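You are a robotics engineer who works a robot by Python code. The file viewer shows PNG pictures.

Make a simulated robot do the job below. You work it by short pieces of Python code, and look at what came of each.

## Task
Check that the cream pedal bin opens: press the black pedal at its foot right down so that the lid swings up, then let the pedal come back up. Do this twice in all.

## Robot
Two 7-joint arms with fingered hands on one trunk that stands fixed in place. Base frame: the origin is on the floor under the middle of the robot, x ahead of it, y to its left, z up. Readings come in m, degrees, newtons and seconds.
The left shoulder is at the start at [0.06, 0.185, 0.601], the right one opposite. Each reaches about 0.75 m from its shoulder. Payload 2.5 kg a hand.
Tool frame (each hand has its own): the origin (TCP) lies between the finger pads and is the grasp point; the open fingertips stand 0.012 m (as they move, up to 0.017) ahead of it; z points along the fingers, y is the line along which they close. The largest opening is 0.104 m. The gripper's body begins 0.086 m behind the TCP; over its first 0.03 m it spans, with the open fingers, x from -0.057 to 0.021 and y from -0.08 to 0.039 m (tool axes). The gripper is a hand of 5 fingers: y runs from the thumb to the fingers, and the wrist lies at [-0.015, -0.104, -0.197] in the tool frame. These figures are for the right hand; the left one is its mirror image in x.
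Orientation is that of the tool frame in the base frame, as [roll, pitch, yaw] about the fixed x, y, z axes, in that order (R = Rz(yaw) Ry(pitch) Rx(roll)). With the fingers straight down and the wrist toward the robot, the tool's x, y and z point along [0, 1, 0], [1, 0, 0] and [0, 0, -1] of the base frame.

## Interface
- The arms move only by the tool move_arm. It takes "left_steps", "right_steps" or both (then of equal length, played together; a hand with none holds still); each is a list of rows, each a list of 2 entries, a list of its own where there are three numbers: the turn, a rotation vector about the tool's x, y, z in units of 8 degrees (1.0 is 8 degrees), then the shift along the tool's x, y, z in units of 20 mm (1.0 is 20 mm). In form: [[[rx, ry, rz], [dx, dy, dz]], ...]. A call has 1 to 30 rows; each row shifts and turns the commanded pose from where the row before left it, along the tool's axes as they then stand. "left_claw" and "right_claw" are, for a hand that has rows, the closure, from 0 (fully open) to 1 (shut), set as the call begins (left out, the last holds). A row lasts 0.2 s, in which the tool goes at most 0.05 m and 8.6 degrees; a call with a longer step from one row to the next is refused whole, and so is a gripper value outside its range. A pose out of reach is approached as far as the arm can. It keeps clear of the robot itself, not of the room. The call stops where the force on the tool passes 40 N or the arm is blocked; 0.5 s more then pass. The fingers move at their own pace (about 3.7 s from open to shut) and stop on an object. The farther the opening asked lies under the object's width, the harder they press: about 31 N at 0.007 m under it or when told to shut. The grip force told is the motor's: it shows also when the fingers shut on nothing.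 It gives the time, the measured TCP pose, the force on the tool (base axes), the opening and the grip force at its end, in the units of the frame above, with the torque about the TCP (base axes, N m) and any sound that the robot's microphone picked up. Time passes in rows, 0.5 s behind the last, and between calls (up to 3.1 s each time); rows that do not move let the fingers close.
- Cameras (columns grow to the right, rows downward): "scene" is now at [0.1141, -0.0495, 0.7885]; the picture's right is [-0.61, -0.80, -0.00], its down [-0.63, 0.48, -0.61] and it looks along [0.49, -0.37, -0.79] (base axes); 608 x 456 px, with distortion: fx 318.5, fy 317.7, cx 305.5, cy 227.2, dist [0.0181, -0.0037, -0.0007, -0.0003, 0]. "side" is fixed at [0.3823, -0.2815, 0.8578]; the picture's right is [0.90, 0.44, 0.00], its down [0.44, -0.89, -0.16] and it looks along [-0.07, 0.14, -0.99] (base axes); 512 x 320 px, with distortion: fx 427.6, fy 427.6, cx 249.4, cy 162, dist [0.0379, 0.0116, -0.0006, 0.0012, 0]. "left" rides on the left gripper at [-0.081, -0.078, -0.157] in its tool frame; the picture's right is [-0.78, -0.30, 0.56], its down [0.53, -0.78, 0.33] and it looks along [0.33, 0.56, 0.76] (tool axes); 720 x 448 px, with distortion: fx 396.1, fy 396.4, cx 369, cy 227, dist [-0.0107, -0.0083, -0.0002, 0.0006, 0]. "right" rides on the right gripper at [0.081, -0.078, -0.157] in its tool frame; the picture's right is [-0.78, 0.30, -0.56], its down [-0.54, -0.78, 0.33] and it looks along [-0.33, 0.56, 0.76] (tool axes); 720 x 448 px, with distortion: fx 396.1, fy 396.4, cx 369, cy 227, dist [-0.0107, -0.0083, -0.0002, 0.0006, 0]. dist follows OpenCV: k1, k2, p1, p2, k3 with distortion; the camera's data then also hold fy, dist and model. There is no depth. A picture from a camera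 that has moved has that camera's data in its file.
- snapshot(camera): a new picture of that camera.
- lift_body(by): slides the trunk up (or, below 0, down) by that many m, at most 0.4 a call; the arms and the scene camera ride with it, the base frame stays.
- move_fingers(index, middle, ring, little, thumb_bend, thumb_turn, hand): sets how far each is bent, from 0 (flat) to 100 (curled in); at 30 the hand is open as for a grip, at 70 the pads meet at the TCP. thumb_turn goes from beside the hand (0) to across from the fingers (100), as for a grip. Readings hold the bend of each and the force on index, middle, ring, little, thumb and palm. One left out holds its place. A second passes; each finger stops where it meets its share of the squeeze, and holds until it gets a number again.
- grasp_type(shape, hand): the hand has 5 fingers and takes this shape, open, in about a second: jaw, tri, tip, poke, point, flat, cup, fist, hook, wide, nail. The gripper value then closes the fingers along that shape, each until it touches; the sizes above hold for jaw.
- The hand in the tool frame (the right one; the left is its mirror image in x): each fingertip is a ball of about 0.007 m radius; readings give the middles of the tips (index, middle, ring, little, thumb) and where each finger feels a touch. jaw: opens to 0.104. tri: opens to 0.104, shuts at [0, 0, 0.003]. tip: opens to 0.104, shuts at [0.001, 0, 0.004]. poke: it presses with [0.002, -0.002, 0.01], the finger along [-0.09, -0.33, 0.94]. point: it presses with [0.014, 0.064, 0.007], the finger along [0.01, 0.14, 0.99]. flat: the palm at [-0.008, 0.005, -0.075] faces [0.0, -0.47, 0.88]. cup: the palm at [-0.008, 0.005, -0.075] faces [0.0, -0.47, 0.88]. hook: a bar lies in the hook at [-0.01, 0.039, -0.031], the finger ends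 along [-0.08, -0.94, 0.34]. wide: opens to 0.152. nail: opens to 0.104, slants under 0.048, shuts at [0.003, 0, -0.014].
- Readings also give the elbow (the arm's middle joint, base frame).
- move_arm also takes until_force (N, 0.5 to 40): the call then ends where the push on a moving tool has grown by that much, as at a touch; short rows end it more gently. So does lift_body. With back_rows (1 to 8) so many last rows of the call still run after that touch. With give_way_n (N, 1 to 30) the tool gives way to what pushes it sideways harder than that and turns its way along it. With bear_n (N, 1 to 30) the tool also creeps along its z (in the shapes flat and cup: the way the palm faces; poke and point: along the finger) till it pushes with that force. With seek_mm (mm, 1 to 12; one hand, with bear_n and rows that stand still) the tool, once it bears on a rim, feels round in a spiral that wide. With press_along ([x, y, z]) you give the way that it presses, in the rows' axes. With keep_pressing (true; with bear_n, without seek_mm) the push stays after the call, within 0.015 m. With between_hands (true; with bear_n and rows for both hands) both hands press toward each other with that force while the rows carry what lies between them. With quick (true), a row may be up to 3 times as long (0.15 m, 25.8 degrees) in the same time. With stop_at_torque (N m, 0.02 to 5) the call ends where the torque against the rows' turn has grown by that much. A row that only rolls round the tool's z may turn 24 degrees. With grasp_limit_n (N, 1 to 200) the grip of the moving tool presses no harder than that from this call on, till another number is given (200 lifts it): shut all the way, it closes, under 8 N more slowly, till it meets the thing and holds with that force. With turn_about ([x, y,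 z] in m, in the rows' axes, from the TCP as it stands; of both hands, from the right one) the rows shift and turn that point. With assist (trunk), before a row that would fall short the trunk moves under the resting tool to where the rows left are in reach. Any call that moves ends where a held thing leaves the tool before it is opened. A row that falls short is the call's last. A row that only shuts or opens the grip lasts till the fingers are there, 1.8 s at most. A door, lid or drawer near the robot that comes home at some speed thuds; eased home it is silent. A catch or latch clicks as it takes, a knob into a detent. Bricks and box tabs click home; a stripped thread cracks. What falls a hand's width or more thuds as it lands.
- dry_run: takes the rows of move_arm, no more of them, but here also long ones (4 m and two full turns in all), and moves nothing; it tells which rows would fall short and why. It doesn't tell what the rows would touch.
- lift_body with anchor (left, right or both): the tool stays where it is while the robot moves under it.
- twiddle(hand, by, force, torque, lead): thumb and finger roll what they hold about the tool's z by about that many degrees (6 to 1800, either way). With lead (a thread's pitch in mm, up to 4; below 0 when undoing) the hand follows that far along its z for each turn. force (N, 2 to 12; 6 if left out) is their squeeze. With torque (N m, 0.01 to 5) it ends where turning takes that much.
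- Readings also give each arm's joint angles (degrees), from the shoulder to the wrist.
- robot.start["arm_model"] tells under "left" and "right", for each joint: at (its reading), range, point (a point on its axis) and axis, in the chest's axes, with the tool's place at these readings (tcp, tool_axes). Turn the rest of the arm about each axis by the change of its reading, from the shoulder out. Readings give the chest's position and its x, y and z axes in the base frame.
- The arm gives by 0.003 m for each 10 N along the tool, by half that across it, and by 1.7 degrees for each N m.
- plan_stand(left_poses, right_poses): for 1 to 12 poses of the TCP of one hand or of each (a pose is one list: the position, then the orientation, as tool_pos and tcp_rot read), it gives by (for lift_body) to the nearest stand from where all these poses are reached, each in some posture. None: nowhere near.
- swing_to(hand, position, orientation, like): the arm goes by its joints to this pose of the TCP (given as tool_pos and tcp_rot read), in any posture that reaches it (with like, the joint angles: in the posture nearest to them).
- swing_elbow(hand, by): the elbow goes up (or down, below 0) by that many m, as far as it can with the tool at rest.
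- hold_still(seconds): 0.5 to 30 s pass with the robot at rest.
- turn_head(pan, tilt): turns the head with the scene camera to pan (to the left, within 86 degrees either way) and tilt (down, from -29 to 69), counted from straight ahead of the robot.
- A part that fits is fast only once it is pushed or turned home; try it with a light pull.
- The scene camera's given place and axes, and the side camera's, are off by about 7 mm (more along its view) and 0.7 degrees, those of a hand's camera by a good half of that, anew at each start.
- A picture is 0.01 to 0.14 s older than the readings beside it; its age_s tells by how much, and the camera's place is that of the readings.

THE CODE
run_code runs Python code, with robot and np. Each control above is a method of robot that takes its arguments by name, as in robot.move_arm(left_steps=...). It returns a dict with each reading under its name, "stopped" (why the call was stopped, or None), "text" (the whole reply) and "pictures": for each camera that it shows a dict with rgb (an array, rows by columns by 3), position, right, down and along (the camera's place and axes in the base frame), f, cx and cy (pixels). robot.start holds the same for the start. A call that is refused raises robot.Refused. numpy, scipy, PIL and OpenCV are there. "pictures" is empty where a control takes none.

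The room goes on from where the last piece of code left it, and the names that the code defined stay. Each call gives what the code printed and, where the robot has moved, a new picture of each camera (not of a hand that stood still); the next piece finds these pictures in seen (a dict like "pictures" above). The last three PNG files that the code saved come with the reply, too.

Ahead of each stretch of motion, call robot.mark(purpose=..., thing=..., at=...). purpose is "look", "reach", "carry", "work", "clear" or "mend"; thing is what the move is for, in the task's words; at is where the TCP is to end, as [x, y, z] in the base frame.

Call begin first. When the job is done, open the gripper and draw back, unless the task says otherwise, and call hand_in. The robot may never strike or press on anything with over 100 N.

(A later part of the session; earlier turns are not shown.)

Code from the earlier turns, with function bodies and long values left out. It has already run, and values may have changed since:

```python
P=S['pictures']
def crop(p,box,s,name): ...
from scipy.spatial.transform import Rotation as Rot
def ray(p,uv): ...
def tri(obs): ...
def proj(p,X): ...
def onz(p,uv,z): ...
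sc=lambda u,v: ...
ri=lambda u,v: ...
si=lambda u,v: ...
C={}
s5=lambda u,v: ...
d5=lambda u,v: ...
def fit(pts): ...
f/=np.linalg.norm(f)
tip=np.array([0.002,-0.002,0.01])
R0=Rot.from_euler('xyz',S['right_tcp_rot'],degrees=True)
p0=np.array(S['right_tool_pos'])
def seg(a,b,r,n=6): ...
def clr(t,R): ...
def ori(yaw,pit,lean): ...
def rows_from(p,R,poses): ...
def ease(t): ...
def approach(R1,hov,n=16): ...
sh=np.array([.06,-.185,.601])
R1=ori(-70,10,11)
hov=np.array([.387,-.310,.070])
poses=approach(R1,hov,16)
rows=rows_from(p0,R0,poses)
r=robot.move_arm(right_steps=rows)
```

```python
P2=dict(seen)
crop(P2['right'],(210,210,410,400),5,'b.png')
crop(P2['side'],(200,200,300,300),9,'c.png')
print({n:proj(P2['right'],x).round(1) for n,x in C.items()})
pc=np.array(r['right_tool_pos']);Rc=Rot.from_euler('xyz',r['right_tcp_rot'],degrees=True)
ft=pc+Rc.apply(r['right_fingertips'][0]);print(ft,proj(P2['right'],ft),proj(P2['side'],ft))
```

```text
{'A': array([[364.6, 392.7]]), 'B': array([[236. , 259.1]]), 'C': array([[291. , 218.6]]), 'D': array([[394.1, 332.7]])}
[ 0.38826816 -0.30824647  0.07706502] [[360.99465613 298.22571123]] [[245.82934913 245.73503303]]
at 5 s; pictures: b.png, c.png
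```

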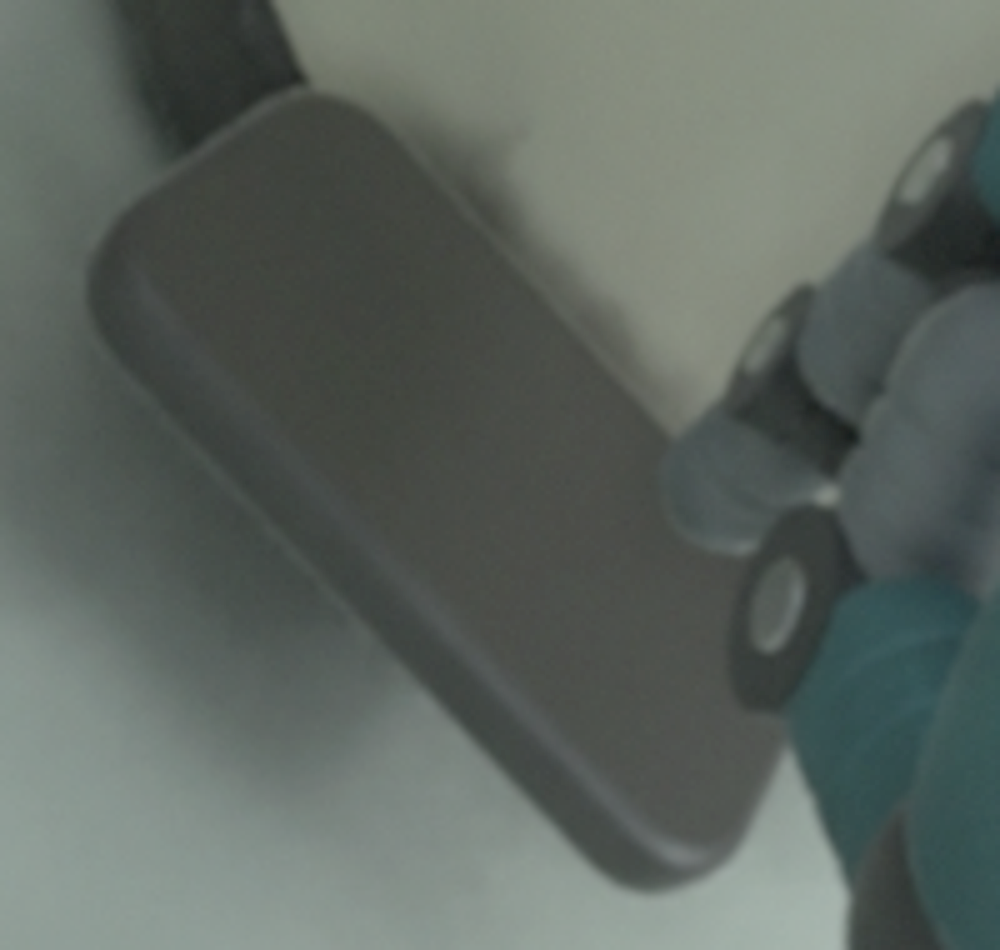

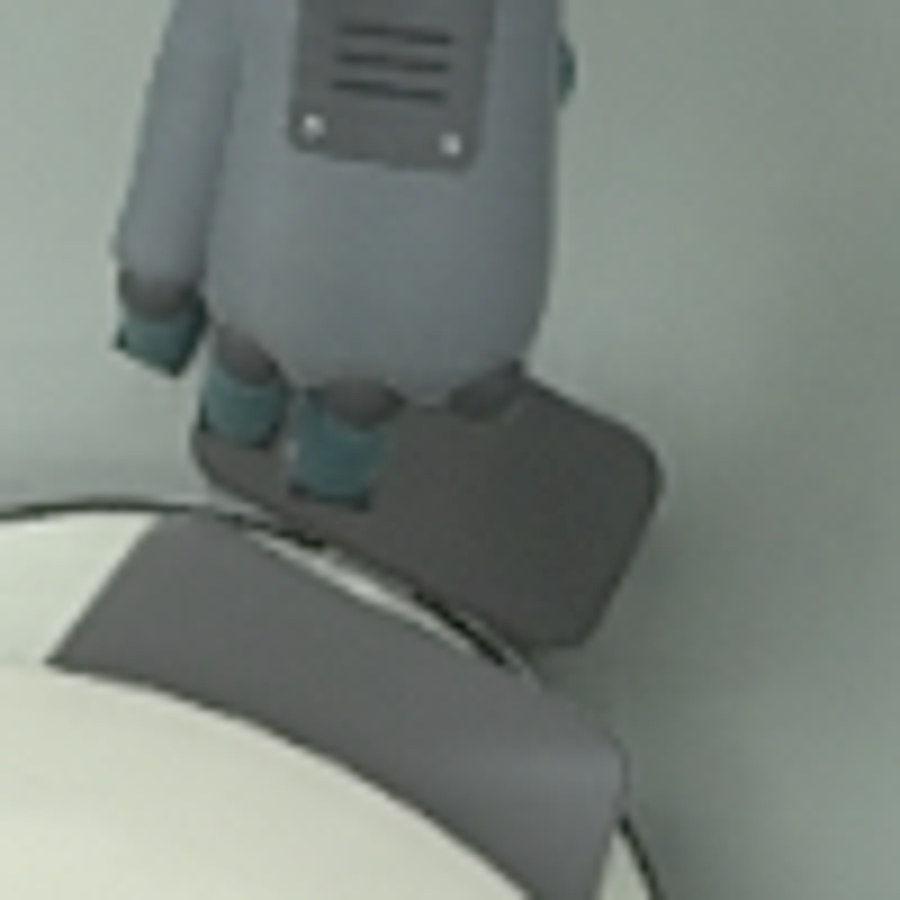

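```python
r2=lambda u,v:np.array((210+u/5-.5,210+v/5-.5))
off=np.array([361,298.2])-r2(727,485)
for k in (0,1):
  for n,a,b in [('A',(700,900),(150,550)),('B',(85,245),(405,80)),('C',(335,70),(662,250))]:
    x,e=tri([(P2['right'],r2(*a)+k*off),(P['right'],np.array(ri(*b))+k*off*.7)]);print(k,n,x.round(4),e)
```

```text
0 A [ 0.3524 -0.302   0.0347] [0.0006, 0.0006]
0 B [ 0.4461 -0.3022  0.0341] [0.0012, 0.0012]
0 C [ 0.4458 -0.3478  0.037 ] [0.0004, 0.0004]
1 A [ 0.3555 -0.3012  0.0434] [0.0003, 0.0003]
1 B [ 0.4471 -0.3008  0.0443] [0.0, 0.0]
1 C [ 0.4471 -0.3458  0.0473] [0.0006, 0.0006]
at 5 s; pictures: none, as the robot has not moved
```

```python
def show(r):
    pc=np.array(r['right_tool_pos']);Rc=Rot.from_euler('xyz',r['right_tcp_rot'],degrees=True)
    print('\n'.join(l for l in r['text'].split('\n') if not l.startswith(('left','chest axes','head','trunk'))))
    print('stopped',r['stopped'],'| tip centre',(pc+Rc.apply(r['right_fingertips'][0])).round(4))
def wrows(ds): return [[[0,0,0],list(map(float,R1.inv().apply(d)/.02))] for d in ds]
ds=[[0,-.00125,-.005]]*4+[[0,0,-.005]]*2+[[0,0,-.003]]*6+[[0,0,-.002]]*7
end=poses[-1][0]+np.sum(ds,0)
robot.mark(purpose='work',thing='black pedal: first press right down',at=[float(v) for v in end])
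r=robot.move_arm(right_steps=wrows(ds),until_force=24);show(r)
```

```text
time: 9.3
right_tool_pos: [0.3875, -0.3133, 0.0246]
right_tcp_rot: [159.1, 3.6, 19.7]
right_contact_force: [-5.2, 2.8, 17.7]
right_torque: [-0.1, -0.08, 0.0]
right_width: 0.0001
right_finger_force: 0.1
right_shape: poke
right_bend: [71.0, 93.0, 95.0, 96.0, 100.0, 100.0]
right_finger forces: [17.6, 0.0, 0.0, 0.0, 0.1, 0.0]
right_fingertips: [[0.0019, 0.0009, 0.0023], [-0.0087, -0.0034, -0.047], [-0.025, -0.0068, -0.055], [-0.0372, -0.0086, -0.0622], [0.0054, -0.0029, -0.0413]]
right_touch: [[0.0049, 0.0042, 0.0111], -, -, -, -]
right_joint angles: [12.4, 2.9, -17.2, 41.5, -58.4, -67.0, 116.3]
right_elbow: [0.1353, -0.1924, 0.3441]
right joints allow a turn about the tool's z of: [10.0, -110.0]
chest position: [-0.0009, -0.0007, 0.6023]
heard: click
stopped None | tip centre [ 0.3897 -0.3143  0.0227]
at 9 s; pictures: scene, right, side
```

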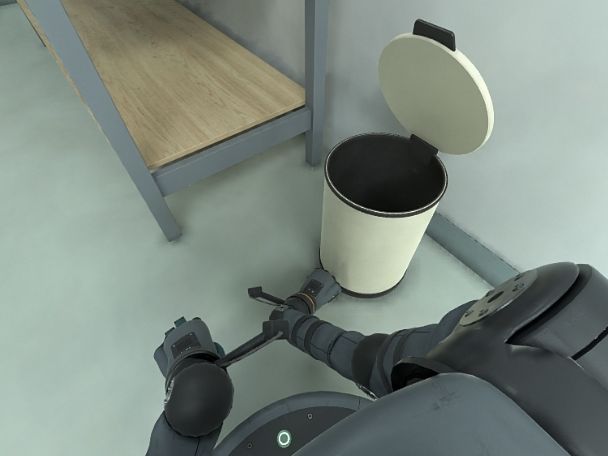

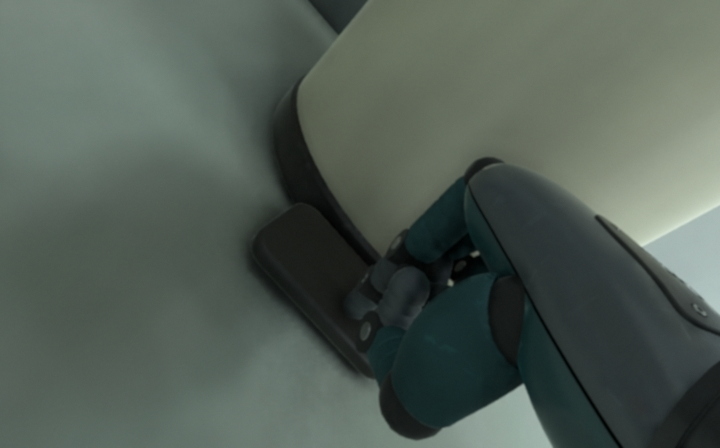

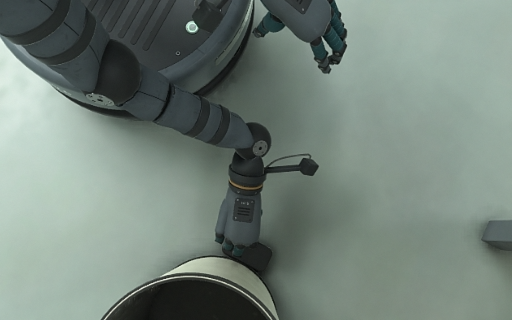

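```python
P3=dict(seen)
crop(P3['scene'],(340,0,520,200),5,'a.png')
crop(P3['right'],(220,170,420,400),4,'b.png')
def onx(p,uv,x):
    o,d=ray(p,uv);return o+d*(x-o[0])/d[0]
h=onx(P3['scene'],(425,143),.395);t=onx(P3['scene'],(436,25.5),.395)
print(h,t,np.linalg.norm(t-h),np.degrees(np.arctan2(t[2]-h[2],t[1]-h[1])))
s=robot.snapshot(camera='scene');print(s['text'])
```

```text
[ 0.395      -0.57157948  0.37517011] [ 0.395      -0.48708218  0.61025249] 0.24980695560350633 70.22968812172826
taken
at 9 s; pictures: a.png, b.png
```

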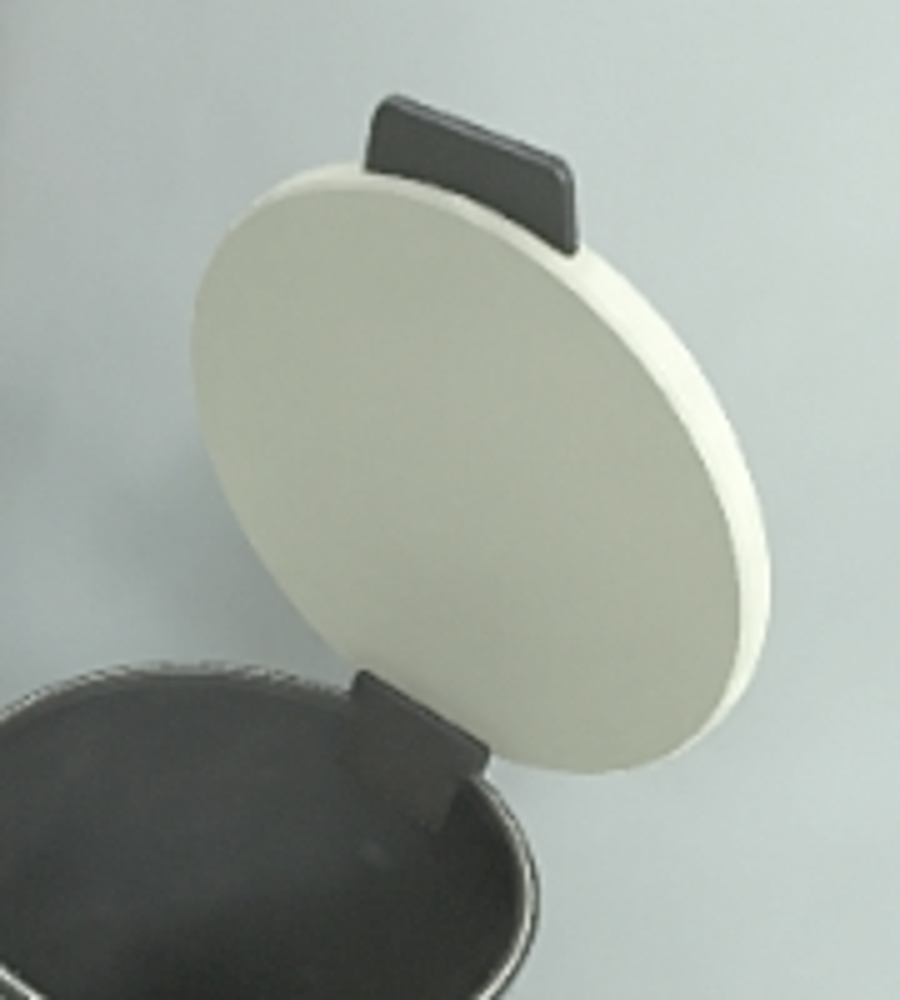

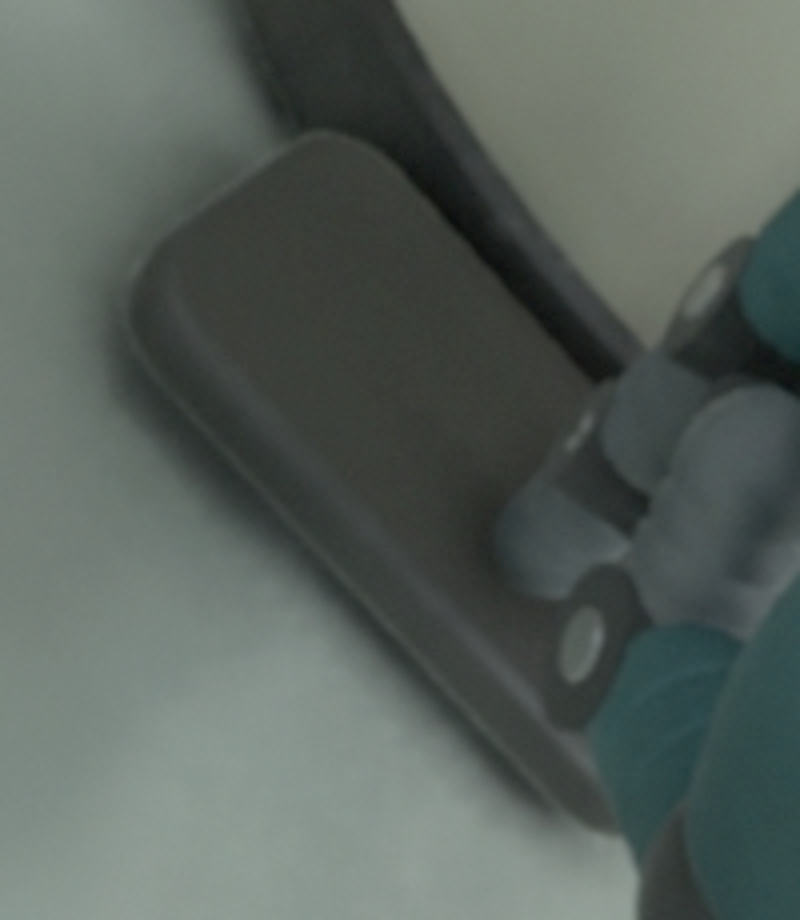

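```python
robot.mark(purpose='work',thing='black pedal: first press, home to its stop',at=[float(v) for v in end-[0,0,.003]])
r=robot.move_arm(right_steps=wrows([[0,0,-.0015]]*2),until_force=10);show(r)
q=r['pictures'].get('scene')
if q is not None: crop(q,(340,0,520,200),5,'a.png')
```

```text
time: 9.9
right_tool_pos: [0.3876, -0.3145, 0.0243]
right_tcp_rot: [158.7, 3.7, 19.4]
right_contact_force: [-8.3, 4.5, 24.3]
right_torque: [-0.07, -0.08, -0.03]
right_width: 0.0001
right_finger_force: 0.0
right_shape: poke
right_bend: [71.0, 93.0, 95.0, 96.0, 100.0, 100.0]
right_finger forces: [23.6, 0.0, 0.0, 0.0, 0.0, 0.0]
right_fingertips: [[0.0024, -0.0002, 0.0038], [-0.0087, -0.0034, -0.047], [-0.025, -0.0068, -0.055], [-0.0372, -0.0086, -0.0622], [0.0054, -0.0029, -0.0413]]
right_touch: [[0.0041, 0.0042, 0.0105], -, -, -, -]
right_joint angles: [12.8, 2.8, -17.3, 40.7, -58.7, -66.9, 116.9]
right_elbow: [0.1374, -0.1911, 0.3419]
right joints allow a turn about the tool's z of: [10.0, -110.0]
chest position: [-0.0013, -0.0005, 0.6023]
stopped None | tip centre [ 0.39   -0.3149  0.0205]
at 10 s; pictures: scene, side
```

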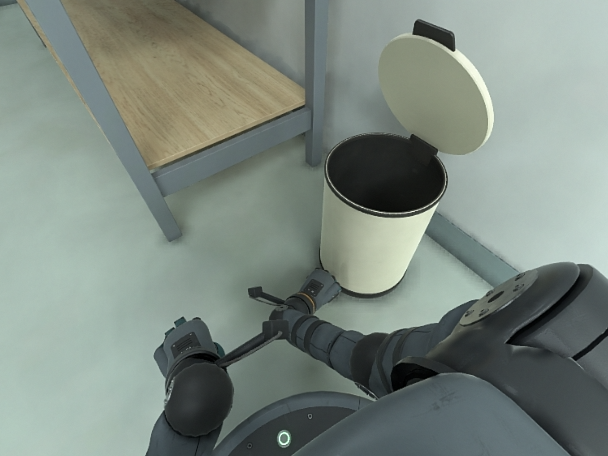

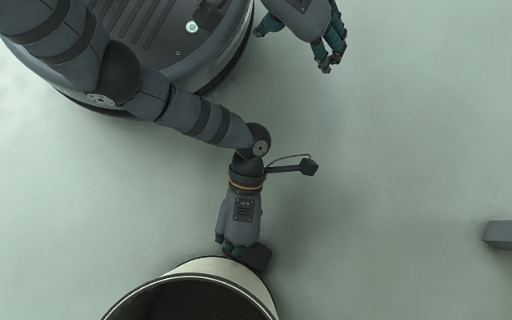

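```python
up=[[0,0,.005]]*4+[[0,0,.004]]*2+[[0,0,.003]]*4+[[0,0,.005]]*2
cur=end-[0,0,.003]+np.sum(up,0)
robot.mark(purpose='work',thing='black pedal: let it come back up',at=[float(v) for v in cur])
r=robot.move_arm(right_steps=wrows(up));show(r);print(cur)
```

```text
time: 12.9
right_tool_pos: [0.3834, -0.3132, 0.0648]
right_tcp_rot: [159.7, 3.9, 19.7]
right_contact_force: [1.1, -0.1, 0.6]
right_torque: [-0.03, -0.01, 0.0]
right_width: 0.0001
right_finger_force: 0.1
right_shape: poke
right_bend: [71.0, 93.0, 95.0, 96.0, 100.0, 100.0]
right_finger forces: [0.0, 0.0, 0.1, 0.0, 0.0, 0.1]
right_fingertips: [[0.0024, -0.0016, 0.0026], [-0.0087, -0.0034, -0.047], [-0.025, -0.0068, -0.055], [-0.0372, -0.0086, -0.0622], [0.0054, -0.0029, -0.0413]]
right_joint angles: [5.1, 6.0, -16.8, 63.1, -53.0, -74.3, 103.7]
right_elbow: [0.1026, -0.2087, 0.3354]
right joints allow a turn about the tool's z of: [50.0, -120.0]
chest position: [0.0001, -0.0001, 0.6007]
heard: thud
stopped None | tip centre [ 0.3853 -0.3119  0.0617]
[ 0.38520035 -0.31394115  0.06518038]
at 13 s; pictures: scene, right, side
```

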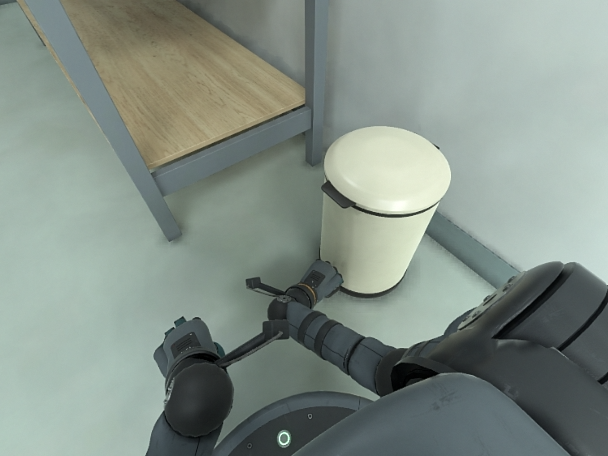

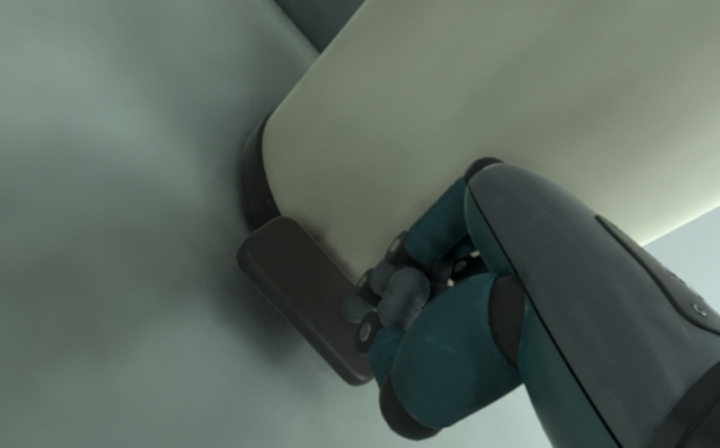

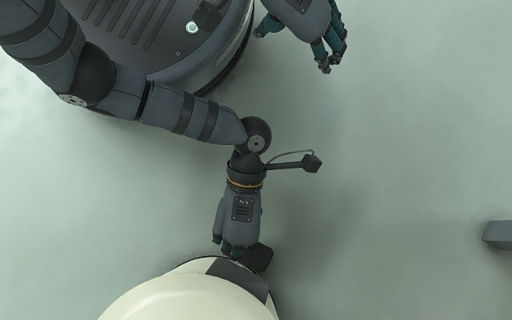

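```python
ds=[[0,0,-.005]]*3+[[0,0,-.003]]*7+[[0,0,-.002]]*6
cur=cur+np.sum(ds,0)
robot.mark(purpose='work',thing='black pedal: second press right down',at=[float(v) for v in cur])
r=robot.move_arm(right_steps=wrows(ds),until_force=26);show(r);print(cur)
```

```text
time: 16.4
right_tool_pos: [0.3859, -0.315, 0.0243]
right_tcp_rot: [158.8, 3.7, 19.6]
right_contact_force: [-6.1, 0.9, 19.2]
right_torque: [-0.1, -0.09, -0.06]
right_width: 0.0001
right_finger_force: 0.1
right_shape: poke
right_bend: [71.0, 93.0, 95.0, 96.0, 100.0, 100.0]
right_finger forces: [18.5, 0.0, 0.1, 0.0, 0.1, 0.1]
right_fingertips: [[0.0013, 0.0003, 0.0028], [-0.0087, -0.0034, -0.047], [-0.025, -0.0068, -0.055], [-0.0372, -0.0086, -0.0622], [0.0054, -0.0029, -0.0413]]
right_touch: [[0.0046, 0.0037, 0.0115], -, -, -, -]
right_joint angles: [12.8, 3.4, -18.7, 41.1, -57.2, -67.5, 116.8]
right_elbow: [0.1383, -0.1939, 0.3429]
right joints allow a turn about the tool's z of: [10.0, -110.0]
chest position: [-0.0003, 0.0003, 0.6013]
heard: click
stopped None | tip centre [ 0.3874 -0.3158  0.0217]
[ 0.38520035 -0.31394115  0.01718038]
at 16 s; pictures: scene, right, side
```

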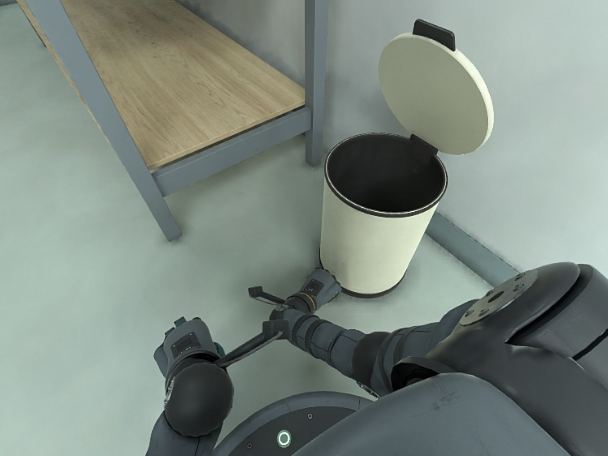

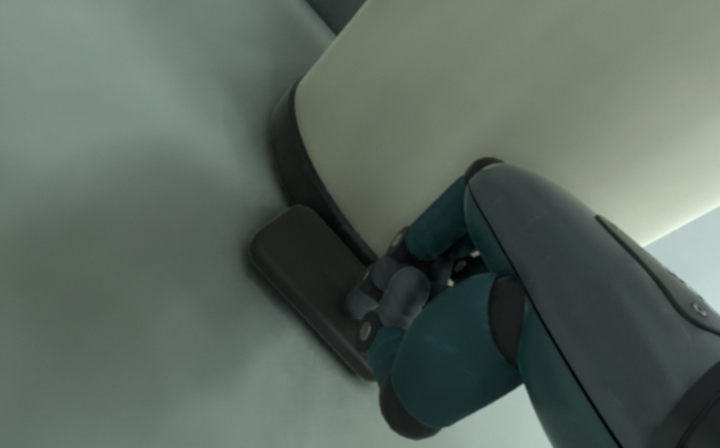

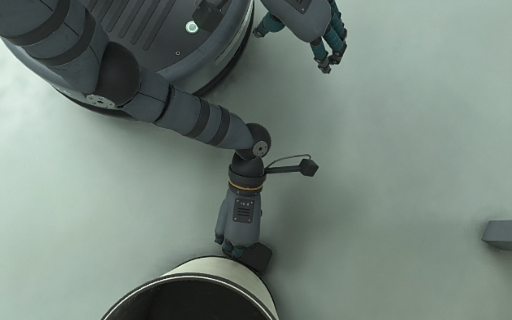

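```python
up=[[0,0,.004]]*4+[[0,0,.003]]*2+[[0,0,.002]]*2+[[0,0,.0012]]*10+[[0,0,.002],[0,0,.003],[0,0,.005]]
top=cur+np.sum(up,0)
R2=ori(-8,0,0);p2=np.array([.275,-.26,.165])
c1=top+[-.005,.02,.04];c2=p2+[.05,.005,-.015];dv=(R2*R1.inv()).as_rotvec();back=[]
n=13
for i in range(1,n+1):
    s=ease(i/n)
    back.append(((1-s)**3*top+3*s*(1-s)**2*c1+3*s*s*(1-s)*c2+s**3*p2,Rot.from_rotvec(dv*s)*R1))
brows=rows_from(top,R1,back)
lc=np.array([.2445,-.097,.3985])
print(np.round([clr(*q)[0] for q in back],3),max(np.linalg.norm(x[0])*8 for x in brows))
print(min(np.linalg.norm(q+Q.apply(v)-lc) for q,Q in back for v in ([-.015,-.104,-.197],[.081,-.078,-.157])))
d=robot.dry_run(right_steps=wrows([np.sum(up,0)])+brows)['text'];print(d)
robot.mark(purpose='work',thing='black pedal: let it come back up',at=[float(v) for v in top])
r=robot.move_arm(right_steps=wrows(up));show(r)
if d.startswith('every row') and r['stopped'] is None:
    robot.mark(purpose='clear',thing='cream pedal bin',at=[float(v) for v in p2])
    r=robot.move_arm(right_steps=brows);show(r)
    if r['stopped'] is None:
        r=robot.grasp_type(shape='jaw',hand='right');show(r)
```

```text
[0.01  0.011 0.013 0.015 0.019 0.024 0.03  0.036 0.042 0.046 0.049 0.051
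 0.051] 7.452581506191054
0.10683287646642226
every row is in reach
right fingertips at the last pose, as now bent (base frame): [[0.275, -0.258, 0.162], [0.271, -0.269, 0.212], [0.265, -0.284, 0.22], [0.261, -0.296, 0.227], [0.273, -0.254, 0.206]]
time: 21.1
right_tool_pos: [0.3847, -0.3139, 0.0657]
right_tcp_rot: [159.6, 3.9, 19.7]
right_contact_force: [-0.9, -0.8, 0.7]
right_torque: [-0.03, 0.0, -0.01]
right_width: 0.0001
right_finger_force: 0.0
right_shape: poke
right_bend: [71.0, 93.0, 95.0, 96.0, 100.0, 100.0]
right_finger forces: [0.0, 0.0, 0.0, 0.0, 0.0, 0.0]
right_fingertips: [[0.0023, 0.0008, 0.0026], [-0.0087, -0.0034, -0.047], [-0.025, -0.0068, -0.055], [-0.0372, -0.0086, -0.0622], [0.0054, -0.0029, -0.0413]]
right_joint angles: [4.9, 5.9, -16.3, 63.4, -53.3, -74.0, 103.5]
right_elbow: [0.102, -0.2077, 0.331]
right joints allow a turn about the tool's z of: [50.0, -120.0]
chest position: [0.0011, 0.0005, 0.5998]
heard: thud
stopped None | tip centre [ 0.3873 -0.3147  0.0634]
time: 24.1
right_tool_pos: [0.2755, -0.2612, 0.1648]
right_tcp_rot: [-179.9, 0.0, 81.9]
right_contact_force: [0.6, 0.5, -0.1]
right_torque: [0.03, 0.0, 0.03]
right_width: 0.0001
right_finger_force: 0.0
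right_shape: poke
right_bend: [71.0, 93.0, 95.0, 96.0, 100.0, 100.0]
right_finger forces: [0.1, 0.0, 0.1, 0.0, 0.0, 0.1]
right_fingertips: [[0.0023, 0.0008, 0.0026], [-0.0087, -0.0034, -0.047], [-0.025, -0.0068, -0.055], [-0.0372, -0.0086, -0.0622], [0.0054, -0.0029, -0.0413]]
right_joint angles: [-37.1, 53.1, -13.3, 126.3, -4.1, -50.0, 63.3]
right_elbow: [-0.022, -0.3992, 0.4585]
right joints allow a turn about the tool's z of: [110.0, -40.0]
chest position: [0.0006, -0.0, 0.6]
stopped None | tip centre [ 0.2766 -0.259   0.1622]
time: 25.0
right_tool_pos: [0.2755, -0.2614, 0.1646]
right_tcp_rot: [-179.9, 0.0, 81.9]
right_contact_force: [-0.1, -0.1, -0.2]
right_torque: [0.03, -0.01, 0.0]
right_width: 0.0977
right_finger_force: 0.1
right_shape: jaw
right_bend: [34.0, 32.0, 34.0, 39.0, 33.0, 97.0]
right_finger forces: [0.1, 0.0, 0.0, 0.1, 0.0, 0.0]
right_fingertips: [[0.0057, 0.0519, 0.005], [-0.0114, 0.0569, 0.0046], [-0.0279, 0.054, 0.0023], [-0.0435, 0.0498, -0.0147], [0.0007, -0.0572, 0.0024]]
right_joint angles: [-37.0, 53.1, -13.4, 126.2, -4.1, -50.1, 63.3]
right_elbow: [-0.022, -0.3992, 0.4585]
chest position: [0.0006, -0.0, 0.6]
stopped None | tip centre [ 0.3277 -0.2631  0.1595]
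at 25 s; pictures: scene, right, side
```

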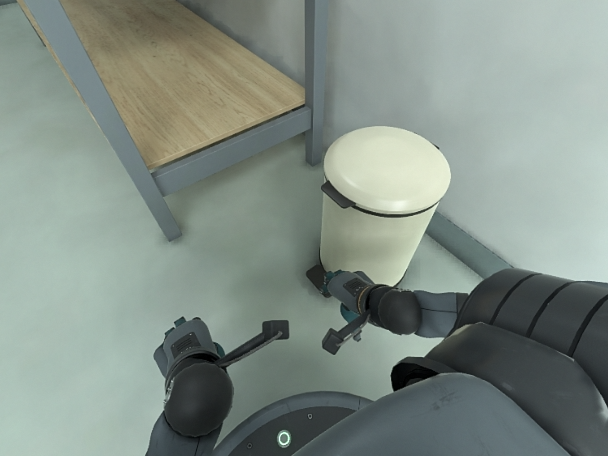

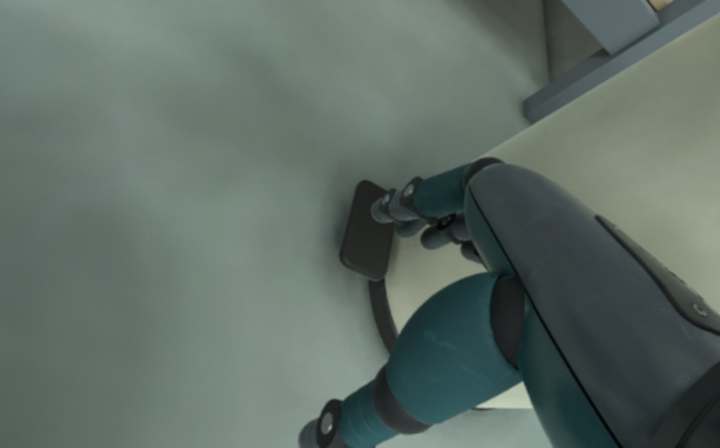

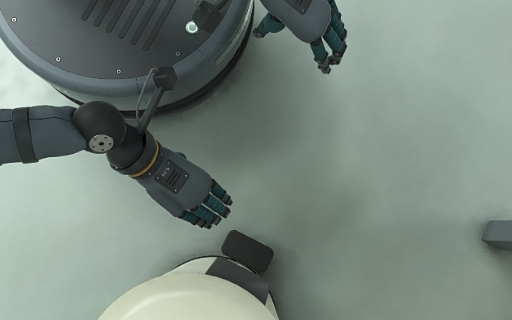

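Request:
hand_in()

```text
Handed in.
```

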